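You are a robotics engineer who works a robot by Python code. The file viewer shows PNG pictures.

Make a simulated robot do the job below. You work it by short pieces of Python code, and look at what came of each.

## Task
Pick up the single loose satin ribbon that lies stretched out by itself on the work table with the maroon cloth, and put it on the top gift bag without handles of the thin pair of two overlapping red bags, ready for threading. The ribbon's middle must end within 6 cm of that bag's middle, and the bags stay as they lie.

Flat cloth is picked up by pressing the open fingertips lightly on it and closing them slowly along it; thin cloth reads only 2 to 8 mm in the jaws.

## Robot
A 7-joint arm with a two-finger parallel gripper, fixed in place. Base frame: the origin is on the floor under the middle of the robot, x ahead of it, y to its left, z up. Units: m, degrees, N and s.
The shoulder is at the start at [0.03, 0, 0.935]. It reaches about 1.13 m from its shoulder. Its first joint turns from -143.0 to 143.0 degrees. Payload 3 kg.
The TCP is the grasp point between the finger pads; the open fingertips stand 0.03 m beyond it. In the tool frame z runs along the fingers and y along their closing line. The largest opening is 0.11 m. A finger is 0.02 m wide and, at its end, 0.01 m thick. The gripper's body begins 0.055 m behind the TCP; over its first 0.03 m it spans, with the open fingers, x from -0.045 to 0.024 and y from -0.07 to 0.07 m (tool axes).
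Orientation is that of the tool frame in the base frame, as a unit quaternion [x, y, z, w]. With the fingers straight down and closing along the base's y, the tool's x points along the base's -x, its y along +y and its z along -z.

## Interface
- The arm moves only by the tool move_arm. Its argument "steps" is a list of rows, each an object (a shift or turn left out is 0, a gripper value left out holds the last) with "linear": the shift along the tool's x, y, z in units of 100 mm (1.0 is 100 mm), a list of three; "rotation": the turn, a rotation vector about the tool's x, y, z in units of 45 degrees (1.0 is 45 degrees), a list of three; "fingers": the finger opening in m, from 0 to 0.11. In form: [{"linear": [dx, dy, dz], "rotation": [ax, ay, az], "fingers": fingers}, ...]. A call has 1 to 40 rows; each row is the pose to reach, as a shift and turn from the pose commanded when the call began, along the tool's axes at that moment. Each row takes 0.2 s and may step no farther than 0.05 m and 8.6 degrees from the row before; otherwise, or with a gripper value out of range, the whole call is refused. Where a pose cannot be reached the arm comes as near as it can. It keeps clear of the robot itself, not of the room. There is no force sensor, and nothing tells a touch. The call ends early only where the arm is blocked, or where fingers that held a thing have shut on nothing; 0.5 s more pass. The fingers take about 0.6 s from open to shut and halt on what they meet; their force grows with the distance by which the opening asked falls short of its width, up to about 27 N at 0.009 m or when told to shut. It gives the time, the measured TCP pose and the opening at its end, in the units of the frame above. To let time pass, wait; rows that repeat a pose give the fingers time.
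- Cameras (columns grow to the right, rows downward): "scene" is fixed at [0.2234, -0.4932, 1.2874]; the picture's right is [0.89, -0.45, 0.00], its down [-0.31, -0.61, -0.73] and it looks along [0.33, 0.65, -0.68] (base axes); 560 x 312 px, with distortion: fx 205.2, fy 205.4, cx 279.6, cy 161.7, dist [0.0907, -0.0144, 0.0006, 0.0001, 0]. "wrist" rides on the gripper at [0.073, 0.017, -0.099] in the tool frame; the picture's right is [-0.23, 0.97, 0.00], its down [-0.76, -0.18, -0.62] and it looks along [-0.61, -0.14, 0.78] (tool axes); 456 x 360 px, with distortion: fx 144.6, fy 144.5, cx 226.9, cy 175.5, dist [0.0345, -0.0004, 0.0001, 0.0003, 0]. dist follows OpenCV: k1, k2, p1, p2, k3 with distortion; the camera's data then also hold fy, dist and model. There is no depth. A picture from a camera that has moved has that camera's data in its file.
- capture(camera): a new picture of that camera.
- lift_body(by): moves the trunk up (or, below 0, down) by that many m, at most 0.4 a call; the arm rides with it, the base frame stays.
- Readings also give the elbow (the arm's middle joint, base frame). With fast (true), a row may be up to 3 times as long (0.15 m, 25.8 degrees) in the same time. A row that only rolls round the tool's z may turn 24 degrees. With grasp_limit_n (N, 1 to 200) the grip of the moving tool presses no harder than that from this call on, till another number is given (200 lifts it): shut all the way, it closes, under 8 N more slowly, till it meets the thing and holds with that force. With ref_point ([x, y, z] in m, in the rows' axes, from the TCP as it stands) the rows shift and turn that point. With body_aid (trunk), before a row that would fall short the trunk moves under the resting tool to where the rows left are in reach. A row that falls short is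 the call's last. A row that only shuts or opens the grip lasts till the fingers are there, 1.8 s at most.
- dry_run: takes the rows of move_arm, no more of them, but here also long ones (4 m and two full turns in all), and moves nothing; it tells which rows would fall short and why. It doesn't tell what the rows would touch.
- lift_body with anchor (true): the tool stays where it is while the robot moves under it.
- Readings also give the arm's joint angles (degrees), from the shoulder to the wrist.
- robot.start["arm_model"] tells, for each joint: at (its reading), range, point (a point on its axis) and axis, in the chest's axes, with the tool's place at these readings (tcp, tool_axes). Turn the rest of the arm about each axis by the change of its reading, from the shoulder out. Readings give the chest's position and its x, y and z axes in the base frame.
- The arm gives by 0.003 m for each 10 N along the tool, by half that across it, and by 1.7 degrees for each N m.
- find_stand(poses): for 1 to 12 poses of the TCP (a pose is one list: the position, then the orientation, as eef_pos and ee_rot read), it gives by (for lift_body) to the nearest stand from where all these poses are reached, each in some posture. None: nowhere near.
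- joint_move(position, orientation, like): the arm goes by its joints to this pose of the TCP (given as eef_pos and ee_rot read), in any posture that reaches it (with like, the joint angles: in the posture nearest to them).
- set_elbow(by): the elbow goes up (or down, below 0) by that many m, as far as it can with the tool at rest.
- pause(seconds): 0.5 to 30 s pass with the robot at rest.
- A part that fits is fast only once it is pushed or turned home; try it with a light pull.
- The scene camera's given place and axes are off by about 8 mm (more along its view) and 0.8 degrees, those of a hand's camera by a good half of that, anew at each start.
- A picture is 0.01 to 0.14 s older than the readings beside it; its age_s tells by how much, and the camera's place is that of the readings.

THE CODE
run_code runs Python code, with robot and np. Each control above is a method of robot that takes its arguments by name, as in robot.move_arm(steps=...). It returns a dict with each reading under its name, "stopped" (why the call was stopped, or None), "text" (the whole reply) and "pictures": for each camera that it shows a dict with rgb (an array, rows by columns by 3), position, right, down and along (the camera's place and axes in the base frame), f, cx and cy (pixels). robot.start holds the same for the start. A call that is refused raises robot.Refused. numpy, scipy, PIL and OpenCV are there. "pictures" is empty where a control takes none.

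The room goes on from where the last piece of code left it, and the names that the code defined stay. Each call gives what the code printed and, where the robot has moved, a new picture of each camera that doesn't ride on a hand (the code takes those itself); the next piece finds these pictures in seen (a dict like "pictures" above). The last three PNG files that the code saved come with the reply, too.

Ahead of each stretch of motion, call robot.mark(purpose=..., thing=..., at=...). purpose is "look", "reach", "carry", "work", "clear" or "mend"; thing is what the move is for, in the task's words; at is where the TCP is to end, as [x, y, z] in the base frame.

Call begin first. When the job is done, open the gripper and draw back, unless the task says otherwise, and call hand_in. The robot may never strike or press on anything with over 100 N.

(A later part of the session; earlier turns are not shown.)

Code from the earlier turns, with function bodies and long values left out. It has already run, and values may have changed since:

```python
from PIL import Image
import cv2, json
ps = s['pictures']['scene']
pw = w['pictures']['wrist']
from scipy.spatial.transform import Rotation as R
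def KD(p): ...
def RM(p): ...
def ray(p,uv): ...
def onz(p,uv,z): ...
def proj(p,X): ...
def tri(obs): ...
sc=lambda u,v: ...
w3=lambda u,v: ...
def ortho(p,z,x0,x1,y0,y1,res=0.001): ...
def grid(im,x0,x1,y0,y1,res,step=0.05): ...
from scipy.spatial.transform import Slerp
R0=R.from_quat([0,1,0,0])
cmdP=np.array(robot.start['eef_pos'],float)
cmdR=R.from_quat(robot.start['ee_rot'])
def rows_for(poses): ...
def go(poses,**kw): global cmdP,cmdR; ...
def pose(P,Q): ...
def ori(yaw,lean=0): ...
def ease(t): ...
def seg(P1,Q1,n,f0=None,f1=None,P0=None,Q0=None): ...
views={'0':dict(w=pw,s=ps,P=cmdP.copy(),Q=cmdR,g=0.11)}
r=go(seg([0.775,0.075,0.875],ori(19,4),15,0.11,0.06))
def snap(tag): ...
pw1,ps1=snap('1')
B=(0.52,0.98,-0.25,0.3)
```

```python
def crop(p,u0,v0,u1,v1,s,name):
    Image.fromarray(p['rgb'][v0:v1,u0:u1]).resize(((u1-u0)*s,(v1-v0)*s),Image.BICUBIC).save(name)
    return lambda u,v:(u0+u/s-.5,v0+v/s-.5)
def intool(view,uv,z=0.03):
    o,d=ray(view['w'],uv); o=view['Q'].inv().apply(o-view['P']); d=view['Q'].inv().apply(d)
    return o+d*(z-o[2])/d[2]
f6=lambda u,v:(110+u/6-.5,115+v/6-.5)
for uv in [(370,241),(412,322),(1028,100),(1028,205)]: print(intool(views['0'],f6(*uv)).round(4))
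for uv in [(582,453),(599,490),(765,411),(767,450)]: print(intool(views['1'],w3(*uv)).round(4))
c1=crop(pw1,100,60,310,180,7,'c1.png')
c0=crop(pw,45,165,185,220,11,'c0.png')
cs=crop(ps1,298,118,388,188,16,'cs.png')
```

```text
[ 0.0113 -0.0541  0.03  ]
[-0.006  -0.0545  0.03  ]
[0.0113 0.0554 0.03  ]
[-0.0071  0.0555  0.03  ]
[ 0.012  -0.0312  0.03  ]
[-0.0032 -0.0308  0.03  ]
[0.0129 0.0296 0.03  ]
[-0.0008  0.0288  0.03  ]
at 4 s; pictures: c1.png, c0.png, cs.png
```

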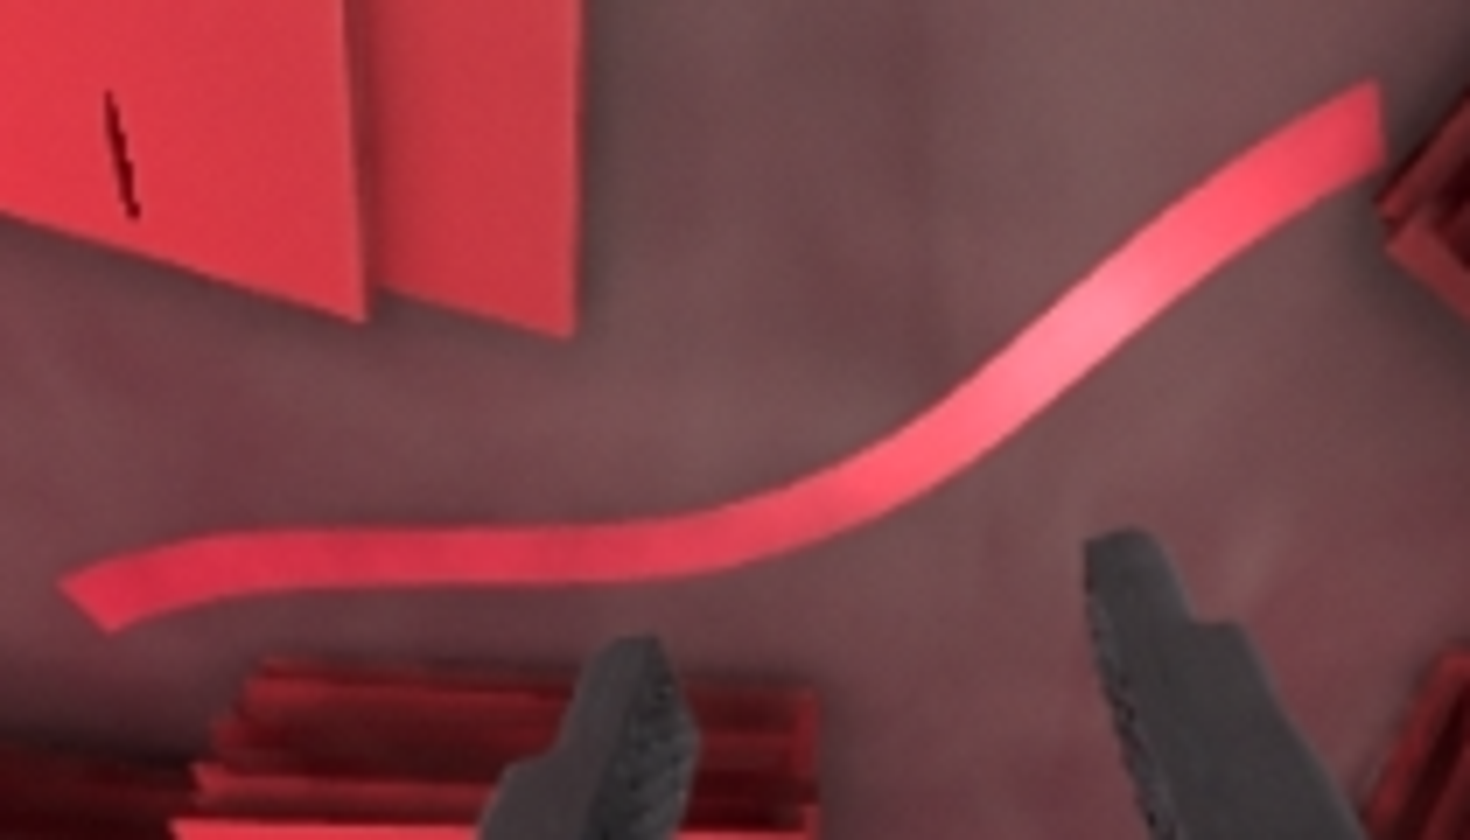

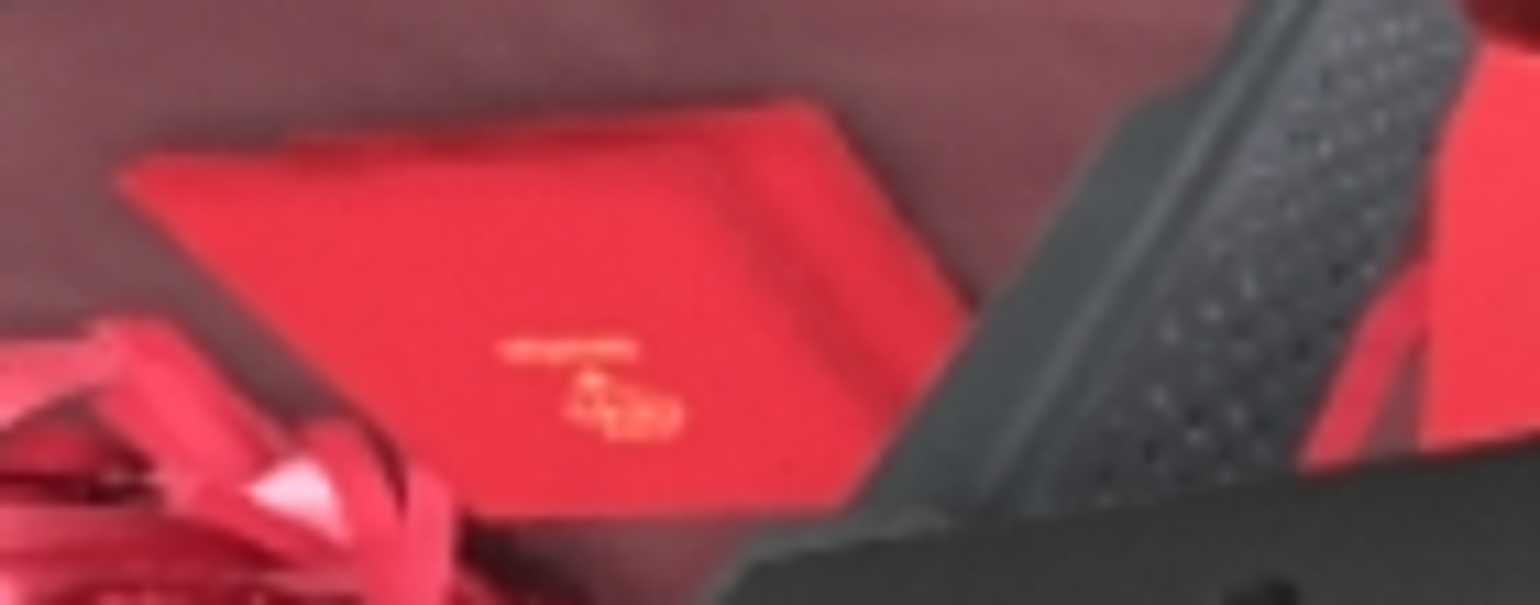

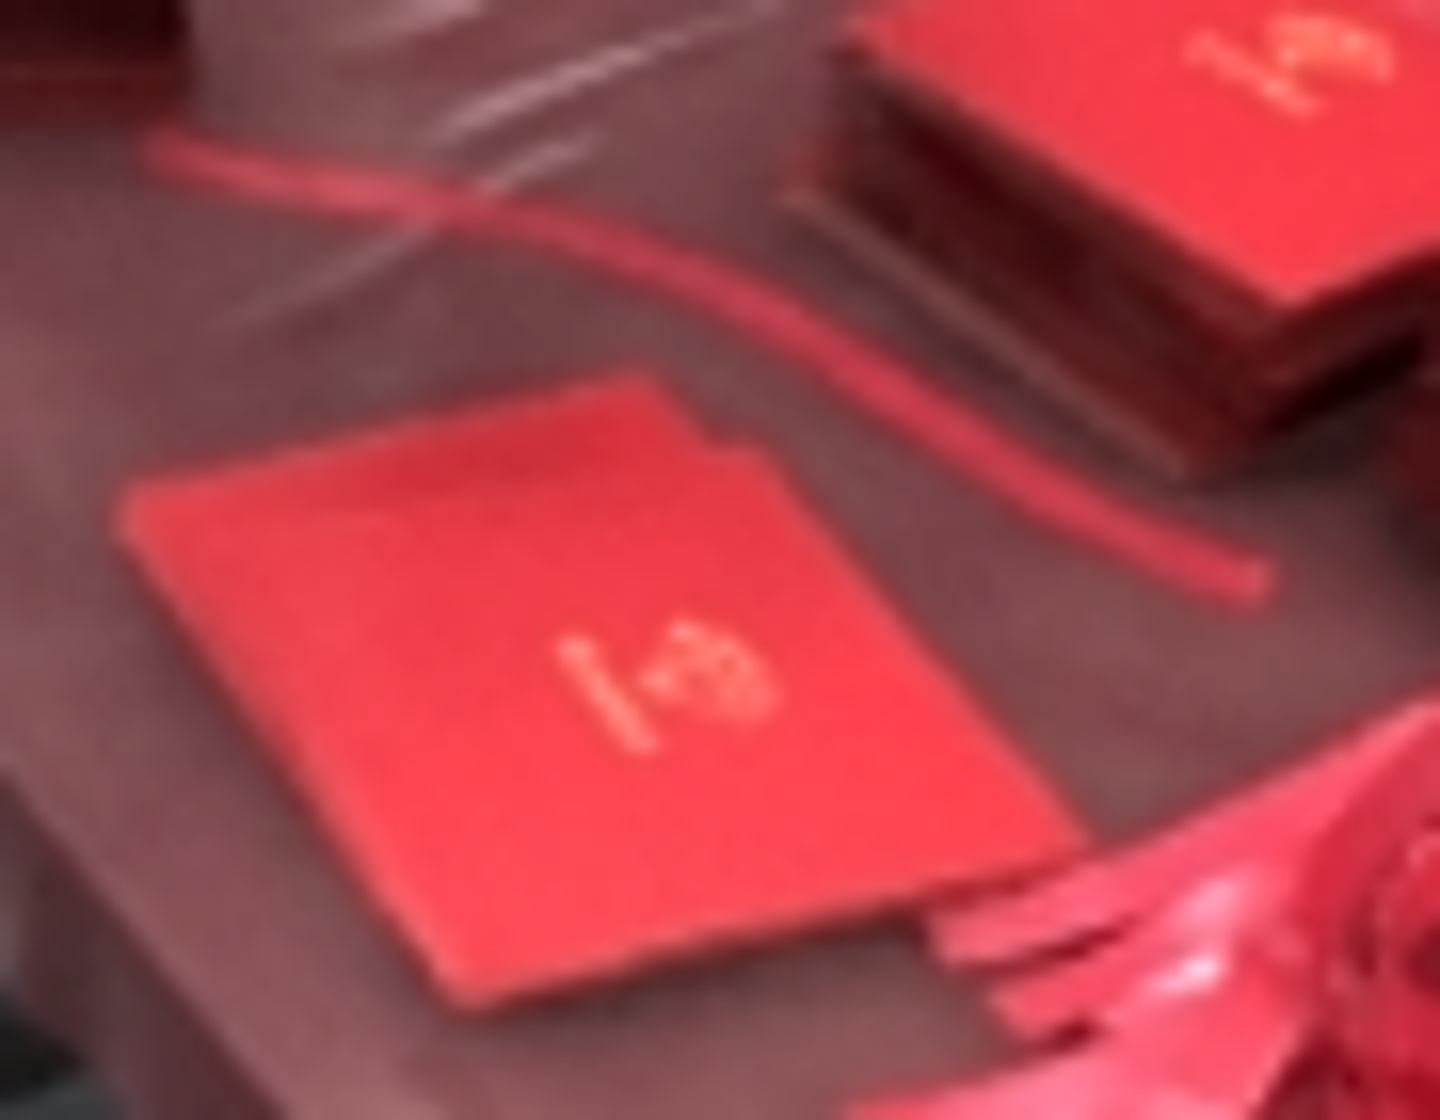

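```python
for n,a,b in [('endR',cs(1268,585),c1(84,608)),('endL',cs(148,150),c1(1381,122)),('low far',cs(648,368),c1(570,339)),('top farL',cs(760,447),c1(363,321)),('top farR',cs(1093,848),w3(20,186)),('logo',cs(650,680),w3(184,17))]:
    print(n,tri([(ps1,a),(pw1,b)]))
print('logo w0-w1',tri([(pw,c0(590,375)),(pw1,w3(184,17))]))
from scipy import ndimage as ni
def centerline(p,z,B=(0.68,0.88,-0.14,0.19),res=0.0005,seed=(0.82,-0.02),thr=165):
    im=ortho(p,z,*B,res=res).astype(float)
    m=(im[...,0]>thr)&(im[...,0]-im[...,1]>70)
    lab,n=ni.label(m); l=lab[int((B[1]-seed[0])/res),int((B[3]-seed[1])/res)]
    m=lab==l
    pts=[]
    for c in range(m.shape[1]):
        rr=np.nonzero(m[:,c])[0]
        if len(rr)>3: pts.append((B[1]-rr.mean()*res,B[3]-c*res,len(rr)*res))
    return np.array(pts)
cl=centerline(pw1,0.749)
area=np.cumsum(cl[:,2]); i=np.searchsorted(area,area[-1]/2); print('mid',cl[i])
print(cl[::20].round(4))
```

```text
endR (array([ 0.84520501, -0.11182729,  0.74613721]), [np.float64(0.0007553760759658372), np.float64(0.0007553760759661202)])
endL (array([0.7125817 , 0.17246022, 0.74169342]), [np.float64(0.009548765527919298), np.float64(0.00954876552791928)])
low far (array([0.76210402, 0.01641375, 0.75635558]), [np.float64(0.0047916732247571025), np.float64(0.00479167322475719)])
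top farL (array([ 0.76415976, -0.02304365,  0.75688725]), [np.float64(0.003339383699745169), np.float64(0.0033393836997453437)])
top farR (array([ 0.73850268, -0.16615935,  0.75347487]), [np.float64(0.00303570550801248), np.float64(0.0030357055080124347)])
logo (array([ 0.68602699, -0.08045272,  0.75540258]), [np.float64(0.0045106599472344005), np.float64(0.004510659947234266)])
logo w0-w1 (array([ 0.69001963, -0.08795094,  0.74824697]), [np.float64(0.0007477646644893273), np.float64(0.0007477646644892792)])
mid [0.8085 0.047  0.0155]
[[ 0.723   0.1625  0.0035]
 [ 0.7245  0.1525  0.0175]
 [ 0.732   0.1425  0.0195]
 [ 0.7408  0.1325  0.021 ]
 [ 0.7508  0.1225  0.023 ]
 [ 0.761   0.1125  0.0235]
 [ 0.7718  0.1025  0.023 ]
 [ 0.781   0.0925  0.0205]
 [ 0.7892  0.0825  0.019 ]
 [ 0.7958  0.0725  0.018 ]
 [ 0.8015  0.0625  0.0165]
 [ 0.806   0.0525  0.0155]
 [ 0.8105  0.0425  0.0155]
 [ 0.8135  0.0325  0.0145]
 [ 0.8155  0.0225  0.0145]
 [ 0.8175  0.0125  0.0135]
 [ 0.8188  0.0025  0.014 ]
 [ 0.82   -0.0075  0.0135]
 [ 0.821  -0.0175  0.0135]
 [ 0.8222 -0.0275  0.013 ]
 [ 0.8235 -0.0375  0.0135]
 [ 0.8245 -0.0475  0.0135]
 [ 0.8258 -0.0575  0.014 ]
 [ 0.8278 -0.0675  0.014 ]
 [ 0.83   -0.0775  0.0145]
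 [ 0.8338 -0.0875  0.015 ]
 [ 0.8378 -0.0975  0.015 ]
 [ 0.842  -0.1075  0.0145]]
at 4 s; pictures: none, as the robot has not moved
```

```python
Q=ori(21,3)
print(robot.dry_run(steps=rows_for([([0.806,0.046,0.802],Q,0.05),([0.809,0.046,0.768],Q,None)]))['text'])
robot.mark(purpose='reach',thing='loose satin ribbon',at=[0.806,0.046,0.776])
r=go(seg([0.806,0.046,0.802],Q,7,0.06,0.05))
pw2,ps2=snap('2')
c2=crop(pw2,70,20,380,190,5,'c2.png')
cs2=crop(ps2,298,88,398,178,12,'cs.png')
```

```text
every row is in reach
time: 5.9
eef_pos: [0.8058, 0.0464, 0.8027]
ee_rot: [-0.181, 0.983, 0.006, 0.027]
grip_width: 0.051
joint angles: [-15.5, 32.1, 8.6, -2.6, 3.2, 30.5, -22.3]
elbow: [0.5561, 0.0471, 1.083]
joints allow a turn about the tool's z of: [190.0, -150.0]
trunk travel left (down, up): [-0.313, 0.177]
chest position: [0.0002, 0.0, 1.014]
chest axes: [[1.0, -0.0001, -0.0008], [0.0001, 1.0, 0.0], [0.0008, 0.0, 1.0]]
cmd [0.806 0.046 0.802] err [-0.0002  0.0004  0.0007] rot err [ 0.17 -0.12 -0.13]
at 6 s; pictures: scene, w_2.png, c2.png, cs.png
```

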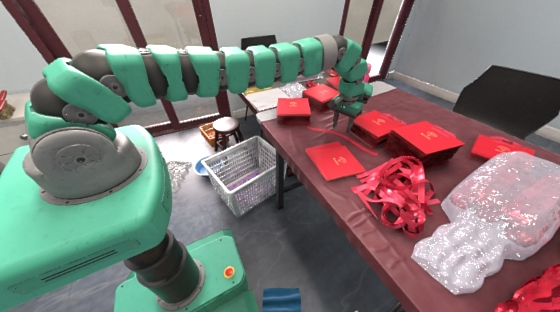

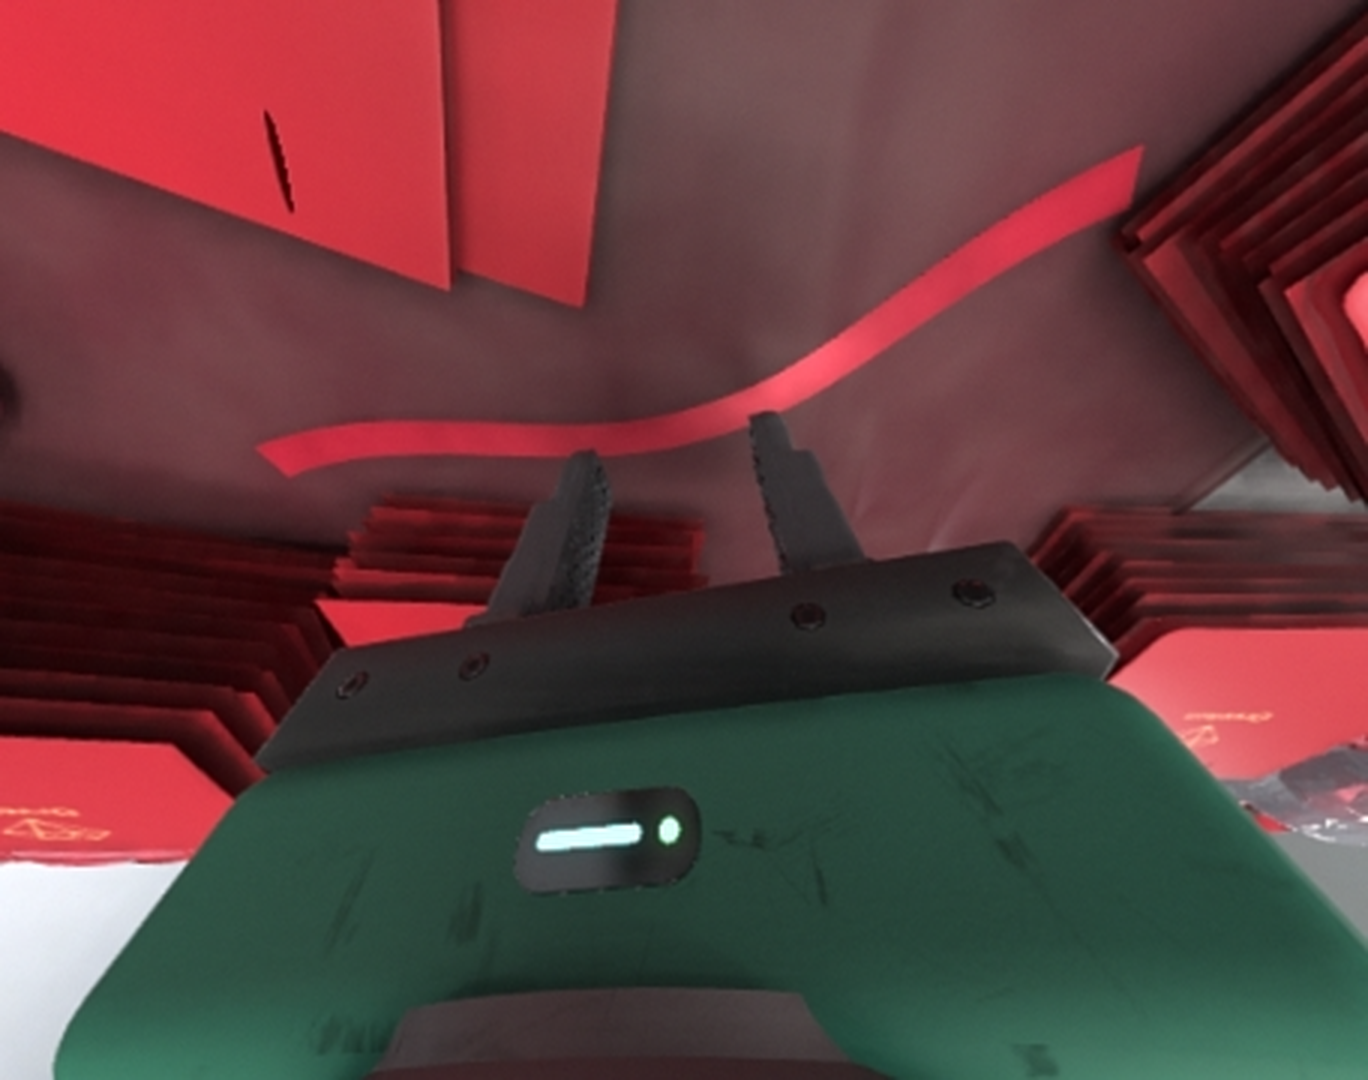

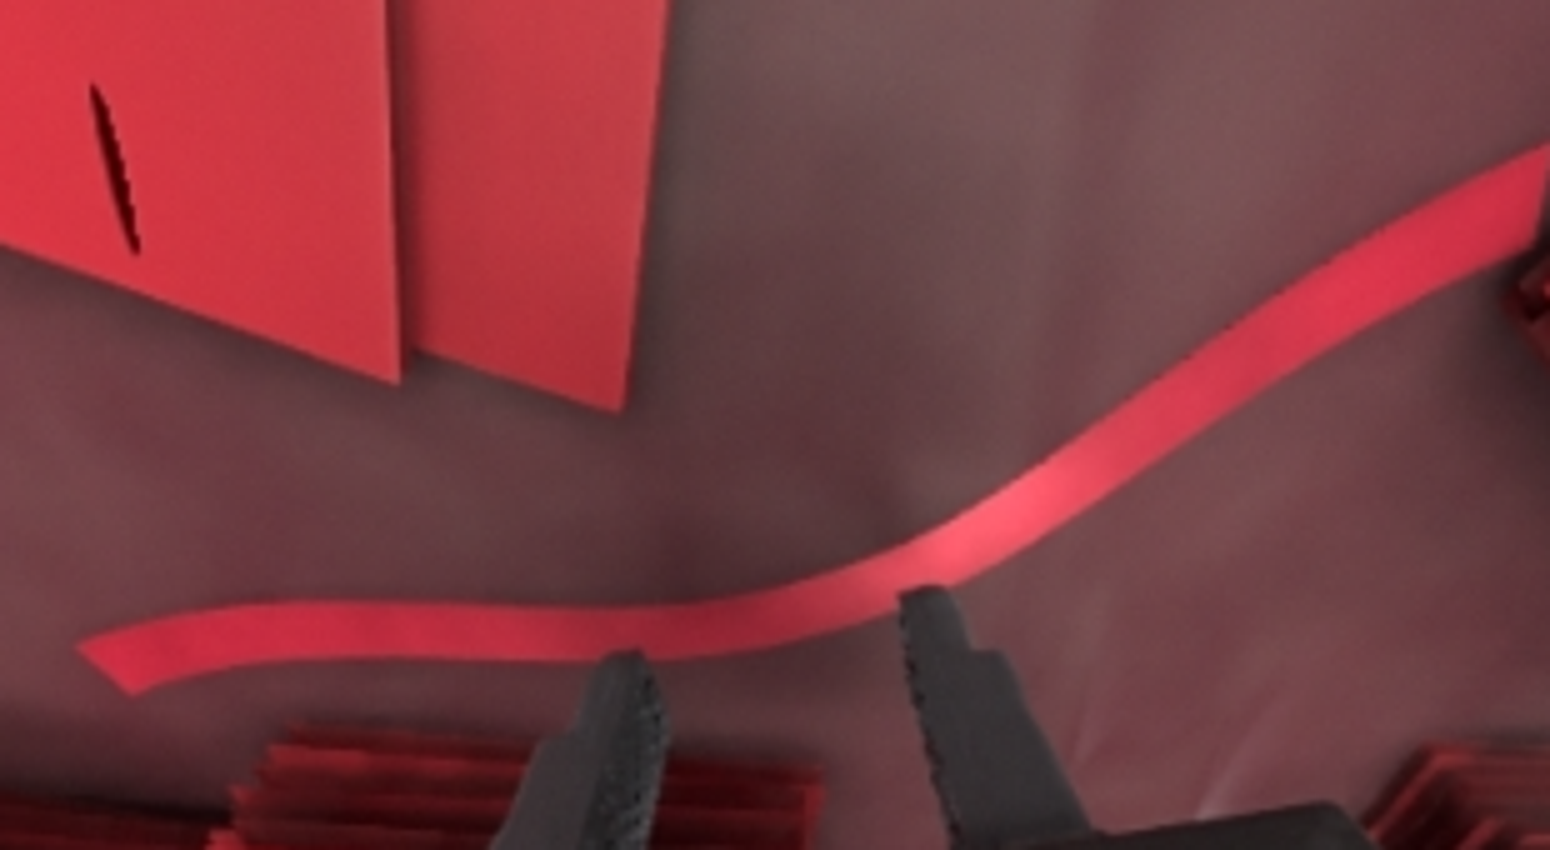

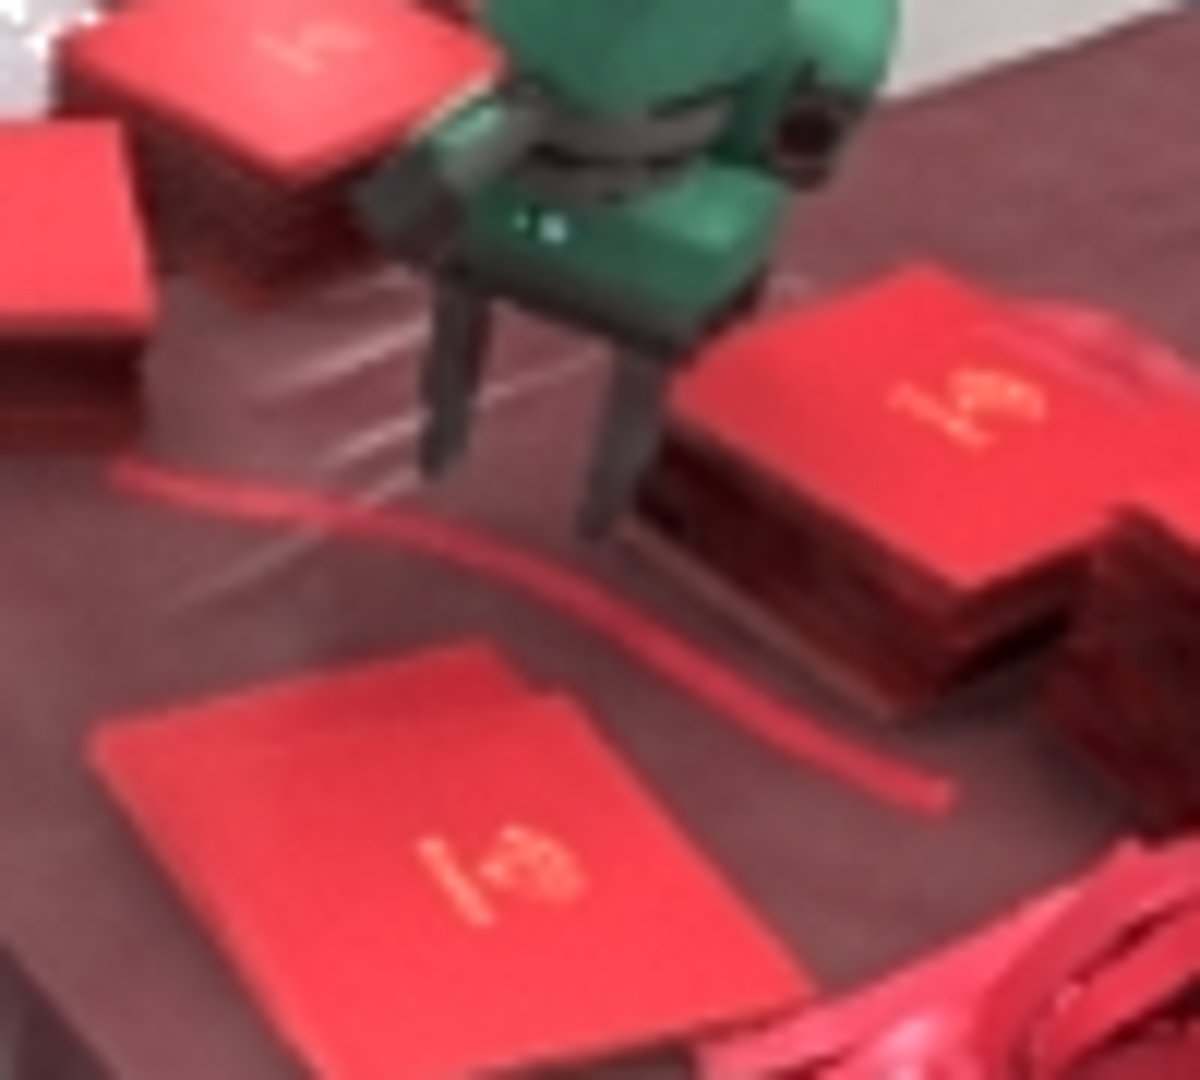

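```python
from scipy.optimize import least_squares
pts={
 'R1':[('1',c1(57,584)),('2',c2(76,646))],
 'R2':[('1',c1(110,634)),('2',c2(133,696))],
 'L1':[('1',c1(1376,79)),('2',w3(1144,145))],
 'L2':[('1',c1(1387,163)),('2',w3(1132,205))],
 'endR':[('1',c1(84,609)),('2',c2(105,671)),('s',cs(1268,585))],
 'endL':[('1',c1(1381,122)),('2',w3(1138,176)),('s',cs(148,150))],
 'lowfar':[('1',c1(573,340)),('2',c2(623,414)),('s',cs(648,368))],
 'topfarL':[('1',c1(366,323)),('2',c2(400,386)),('s',cs(760,447))],
 'topfarR':[('1',w3(20,186)),('s',cs(1093,848))],
 'slitA':[('1',c1(108,90)),('2',c2(93,83))],
 'slitB':[('1',c1(135,219)),('2',c2(138,255))],
 'logo':[('1',w3(184,17)),('0',c0(590,372)),('s',cs(648,680))],
 'lownear':[('0',c0(812,98)),('s',cs(110,505))],
 'topnearR':[('0',c0(110,172)),('s',cs(465,1005))],
}
for k,o in pts.items():
    oo=[(views[v]['w'],uv) for v,uv in o if v!='s']
    if len(oo)>1: X,e=tri(oo); print(k,X.round(4),np.round(e,4))
def wcam(view,x):
    p=dict(view['w']); Q=view['Q']
    p['position']=p['position']+Q.apply(x[:3]); dR=R.from_rotvec(Q.apply(x[3:6]))
    for k in('right','down','along'): p[k]=dR.apply(p[k])
    return p
def scam(p,x):
    p=dict(p); p['position']=p['position']+x[:3]; dR=R.from_rotvec(x[3:6])
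    for k in('right','down','along'): p[k]=dR.apply(p[k])
    return p
names=list(pts)
X0=np.array([tri([(ps if v=='s' else views[v]['w'],uv) for v,uv in pts[k]])[0] for k in names])
def res(x):
    out=[x[:3]/0.003,x[3:6]/np.radians(0.3),x[6:9]/0.006,x[9:12]/np.radians(0.5),[(x[12]-0.008)/0.002]]
    cams={v:wcam(views[v],x[:6]) for v in '012'}; cams['s']=scam(ps,x[6:12])
    X=x[13:].reshape(-1,3)
    for k,P in zip(names,X):
        for v,uv in pts[k]: out.append((proj(cams[v],P)[0]-uv)/(0.5 if v in 's0' else 0.3))
    w=x[12]; V=views['0']
    for t,uv in [((w,-.055,.03),(370,241)),((-w,-.055,.03),(412,322)),((w,.055,.03),(1028,100)),((-w,.055,.03),(1028,205))]:
        out.append((proj(cams['0'],V['P']+V['Q'].apply(t))[0]-f6(*uv))/0.8)
    V=views['2']
    for t,uv in [((0,.029,.03),(433,479)),((0,-.029,.03),(592,541))]:
        out.append((proj(cams['s'],V['P']+V['Q'].apply(t))[0]-cs2(*uv))/0.5)
    return np.concatenate(out)
sol=least_squares(res,np.r_[np.zeros(12),0.008,X0.ravel()],x_scale=0.003)
cal=sol.x; C=np.linalg.inv(sol.jac.T@sol.jac); sd=np.sqrt(np.diag(C))
print(cal[:13].round(4),sol.cost,len(sol.fun))
for k,P,s_ in zip(names,cal[13:].reshape(-1,3),sd[13:].reshape(-1,3)): print(k,P.round(4),s_.round(4))
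```

```text
R1 [ 0.8443 -0.1219  0.7387] [0.0004 0.0004]
R2 [ 0.8584 -0.1156  0.7385] [0.0003 0.0003]
L1 [0.7131 0.1634 0.7364] [0.0003 0.0003]
L2 [0.7254 0.1711 0.7367] [0.0005 0.0005]
endR [ 0.8512 -0.1187  0.7386] [0.0004 0.0004]
endL [0.7192 0.167  0.737 ] [0.0004 0.0004]
lowfar [0.7725 0.0097 0.7382] [0.0005 0.0005]
topfarL [ 0.7679 -0.0254  0.7562] [0.0005 0.0005]
slitA [ 0.7361 -0.0596  0.7532] [0.0003 0.0003]
slitB [ 0.7561 -0.064   0.7514] [0.0003 0.0003]
logo [ 0.69   -0.089   0.7469] [0.0007 0.0007]
[-0.003   0.0007 -0.0015  0.0074  0.0073  0.0011  0.0063 -0.0014 -0.0035
 -0.0028 -0.0012 -0.0108  0.0089] 15.730104429850744 91
R1 [ 0.8485 -0.126   0.7373] [0.0033 0.0042 0.0045]
R2 [ 0.8624 -0.119   0.7376] [0.004  0.0045 0.005 ]
L1 [0.7149 0.1626 0.738 ] [0.0007 0.0009 0.0013]
L2 [0.727  0.17   0.7385] [0.0007 0.001  0.0013]
endR [ 0.8541 -0.121   0.7392] [0.0014 0.0016 0.0019]
endL [0.7209 0.1661 0.7386] [0.0007 0.0009 0.0013]
lowfar [0.7715 0.0111 0.7482] [0.001  0.0007 0.0027]
topfarL [ 0.7721 -0.0292  0.75  ] [0.0009 0.0011 0.0024]
topfarR [ 0.7435 -0.1756  0.7515] [0.0009 0.0018 0.0019]
slitA [ 0.7382 -0.0627  0.7509] [0.0007 0.0015 0.0023]
slitB [ 0.7594 -0.069   0.7464] [0.001  0.0023 0.0034]
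logo [ 0.6907 -0.0887  0.7519] [0.0008 0.0013 0.0019]
lownear [0.6186 0.0343 0.7423] [0.0016 0.002  0.0021]
topnearR [ 0.5939 -0.1493  0.7502] [0.0016 0.0021 0.002 ]
at 6 s; pictures: none, as the robot has not moved
```

```python
zt=0.738
cl=centerline(wcam(views['1'],cal[:6]),zt,seed=(0.827,-0.02))
area=np.cumsum(cl[:,2]); i=np.searchsorted(area,area[-1]/2); print('mid',cl[i])
for y in (0.075,0.07,0.06,0.045,0.03,0.018,0.012): print(y,np.interp(-y,-cl[:,1],cl[:,0]).round(4))
B=(0.74,0.89,-0.06,0.15); rs=0.00015
im=grid(ortho(wcam(views['2'],cal[:6]),zt,*B,res=rs),*B,rs,0.02)
Pg=np.array([0.8095,0.045,0.768]); Q=ori(21,3)
for sg in (1,-1):
    c=[Pg+Q.apply([a,sg*b,0.03]) for a,b in [(.009,.025),(.009,.033),(-.009,.033),(-.009,.025)]]
    cv2.polylines(im,[np.array([[(B[3]-p[1])/rs,(B[1]-p[0])/rs] for p in c]).astype('i4')],True,(0,255,0),2)
Image.fromarray(im).save('o_w.png')
print(robot.dry_run(steps=rows_for([([0.812,0.045,0.78],Q,0.05),([0.812,0.045,0.762],Q,None)]))['text'])
```

```text
mid [0.8165 0.0445 0.0165]
0.075 0.801
0.07 0.804
0.06 0.8095
0.045 0.8165
0.03 0.8215
0.018 0.8242
0.012 0.8252
every row is in reach
at 6 s; pictures: scene, o_w.png
```

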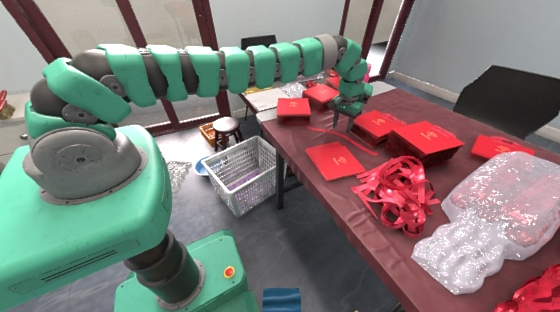

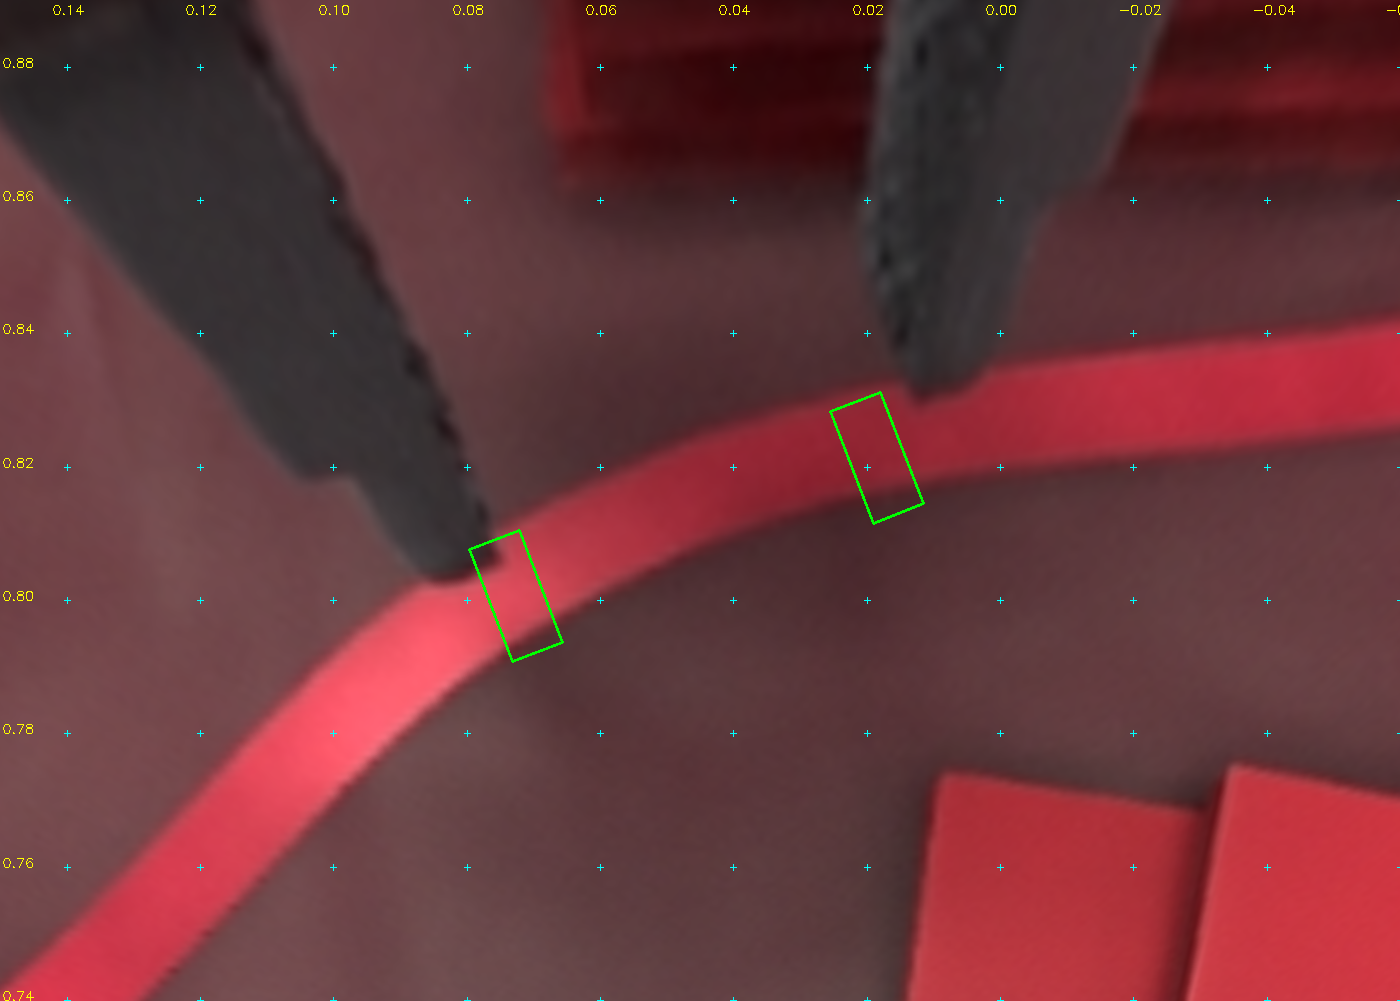

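```python
robot.mark(purpose='reach',thing='loose satin ribbon',at=[0.812,0.045,0.7665])
r=go(seg([0.812,0.045,0.7665],Q,6))
pw3,ps3=snap('3')
c3=crop(pw3,150,100,310,200,9,'c3.png')
cs3=crop(ps3,298,88,398,178,12,'cs.png')
```

```text
time: 8.0
eef_pos: [0.8117, 0.0472, 0.7716]
ee_rot: [-0.181, 0.983, 0.004, 0.025]
grip_width: 0.05
joint angles: [-3.5, 34.8, 0.3, -5.6, 1.0, 31.7, -17.9]
elbow: [0.562, 0.027, 1.0405]
joints allow a turn about the tool's z of: [190.0, -150.0]
trunk travel left (down, up): [-0.313, 0.177]
chest position: [0.0003, -0.0002, 1.0179]
chest axes: [[1.0, 0.0, -0.0004], [0.0, 1.0, 0.0], [0.0004, 0.0, 1.0]]
cmd [0.812  0.045  0.7665] err [-0.0003  0.0022  0.0051] rot err [-0.1   0.07 -0.14]
at 8 s; pictures: scene, w_3.png, c3.png, cs.png
```

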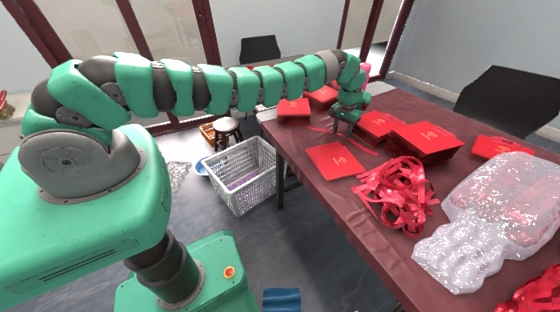

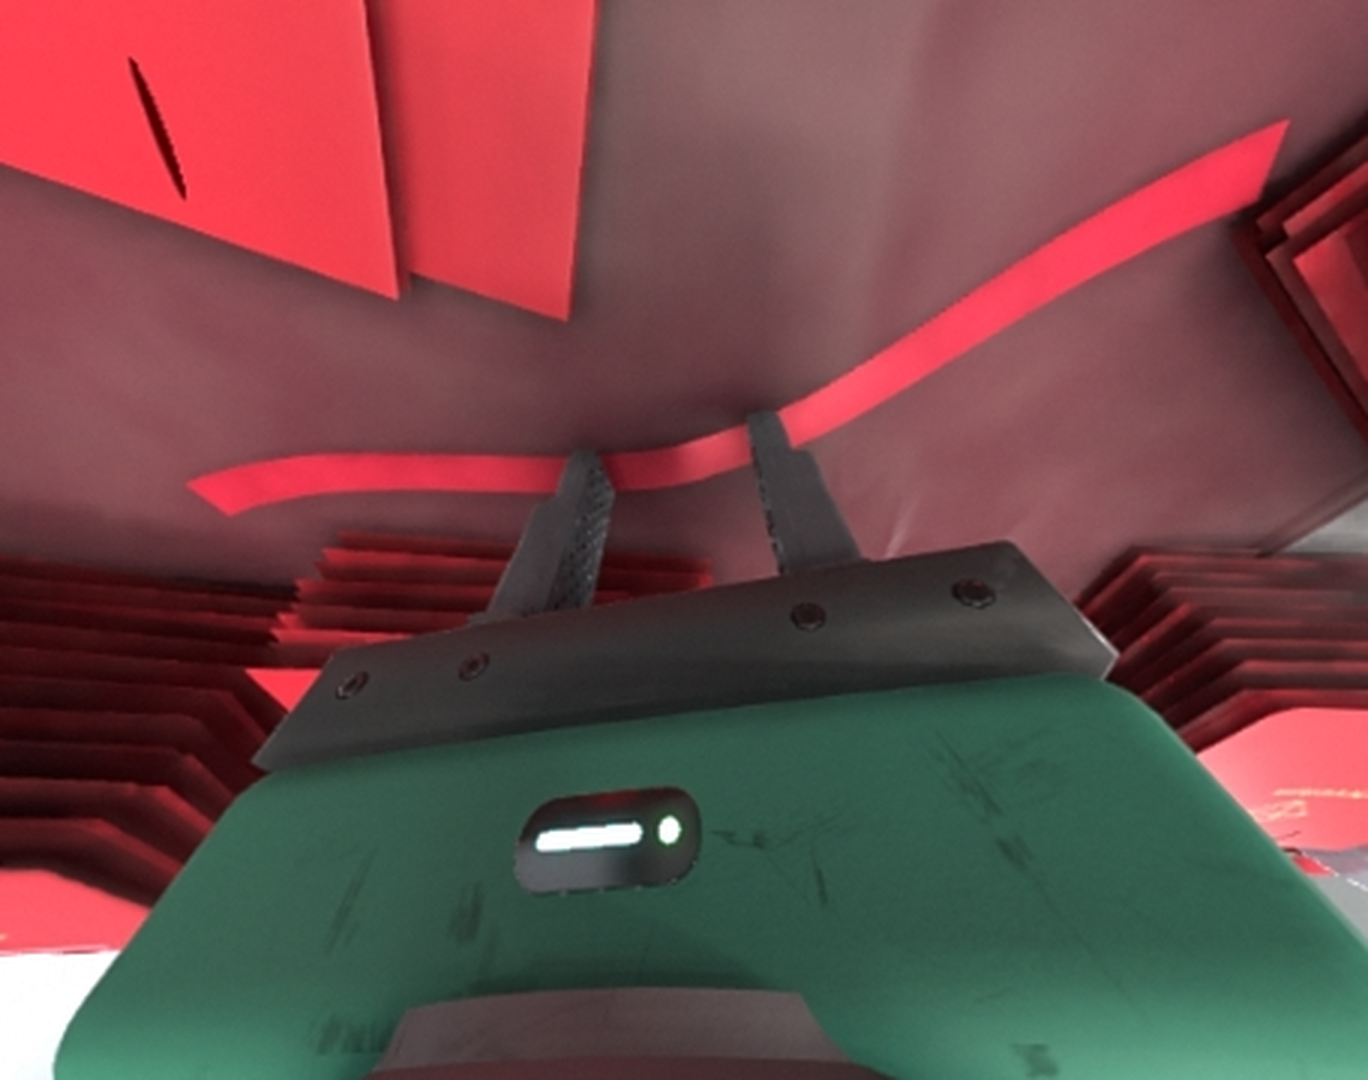

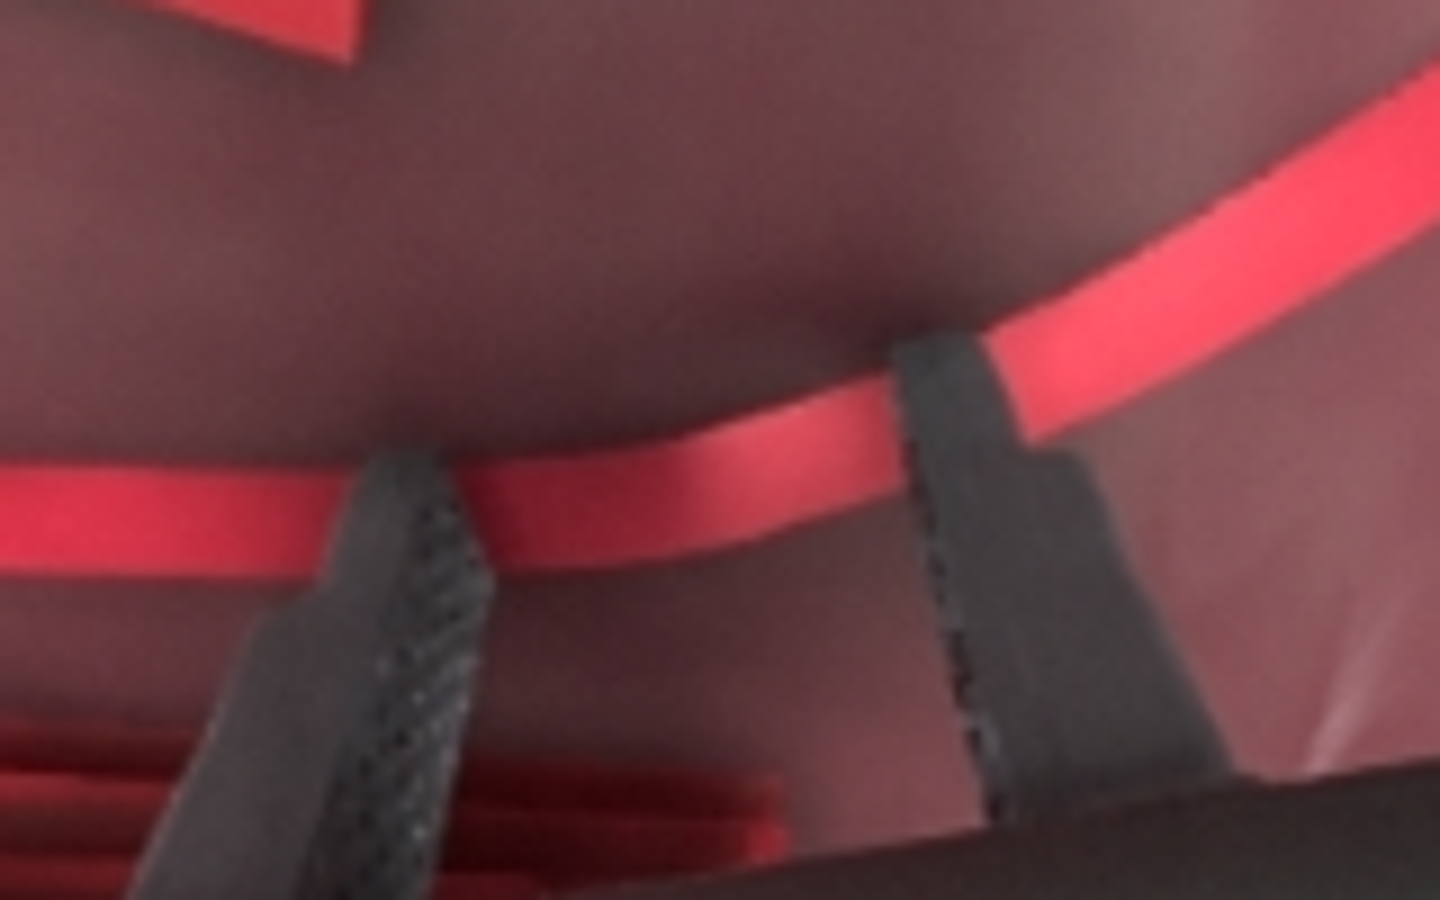

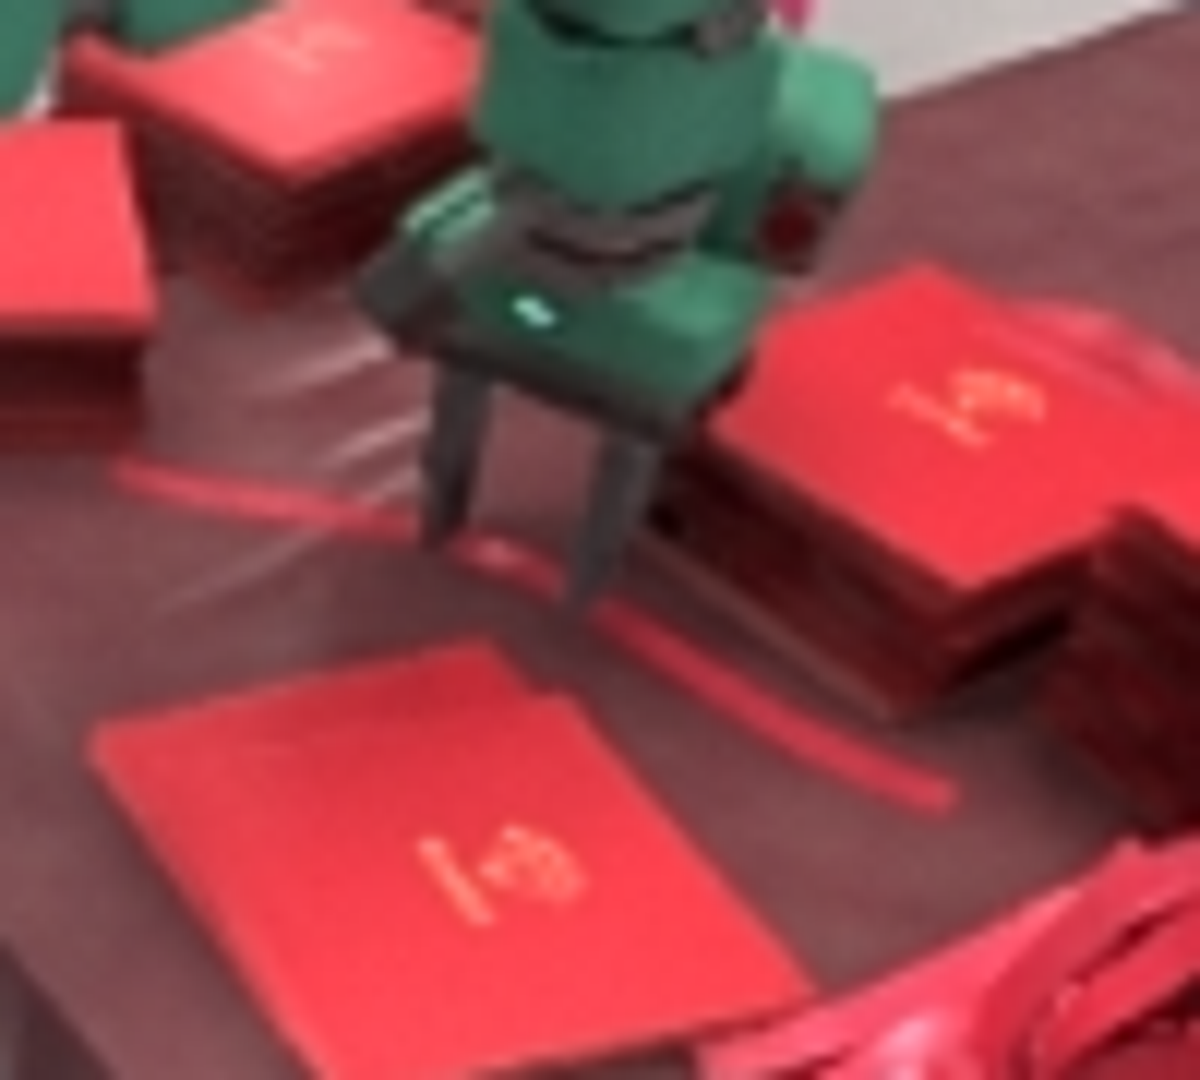

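```python
robot.mark(purpose='reach',thing='loose satin ribbon',at=[0.812,0.045,0.7685])
fs=[0.045,0.04,0.035,0.03,0.025,0.02,0.015,0.01,0.005,0.0]
r=go([([0.812,0.045,min(0.7685,0.7665+0.001*(i+1))],Q,f) for i,f in enumerate(fs)])
pw4,ps4=snap('4')
c3=crop(pw4,150,100,310,200,9,'c3.png')
cs3=crop(ps4,298,88,398,178,12,'cs.png')
```

```text
time: 16.6
eef_pos: [0.8119, 0.0468, 0.7716]
ee_rot: [-0.184, 0.983, 0.002, 0.026]
grip_width: 0.0028
joint angles: [-3.2, 33.9, 0.0, -4.1, 0.7, 30.5, -18.0]
elbow: [0.5612, 0.0285, 1.0491]
joints allow a turn about the tool's z of: [190.0, -150.0]
trunk travel left (down, up): [-0.313, 0.177]
chest position: [0.0, 0.0003, 1.019]
chest axes: [[1.0, 0.0, -0.0005], [0.0, 1.0, 0.0], [0.0005, 0.0, 1.0]]
cmd [0.812  0.045  0.7685] err [-0.0001  0.0018  0.0031] rot err [-0.31 -0.09  0.2 ]
at 17 s; pictures: scene, w_4.png, c3.png, cs.png
```

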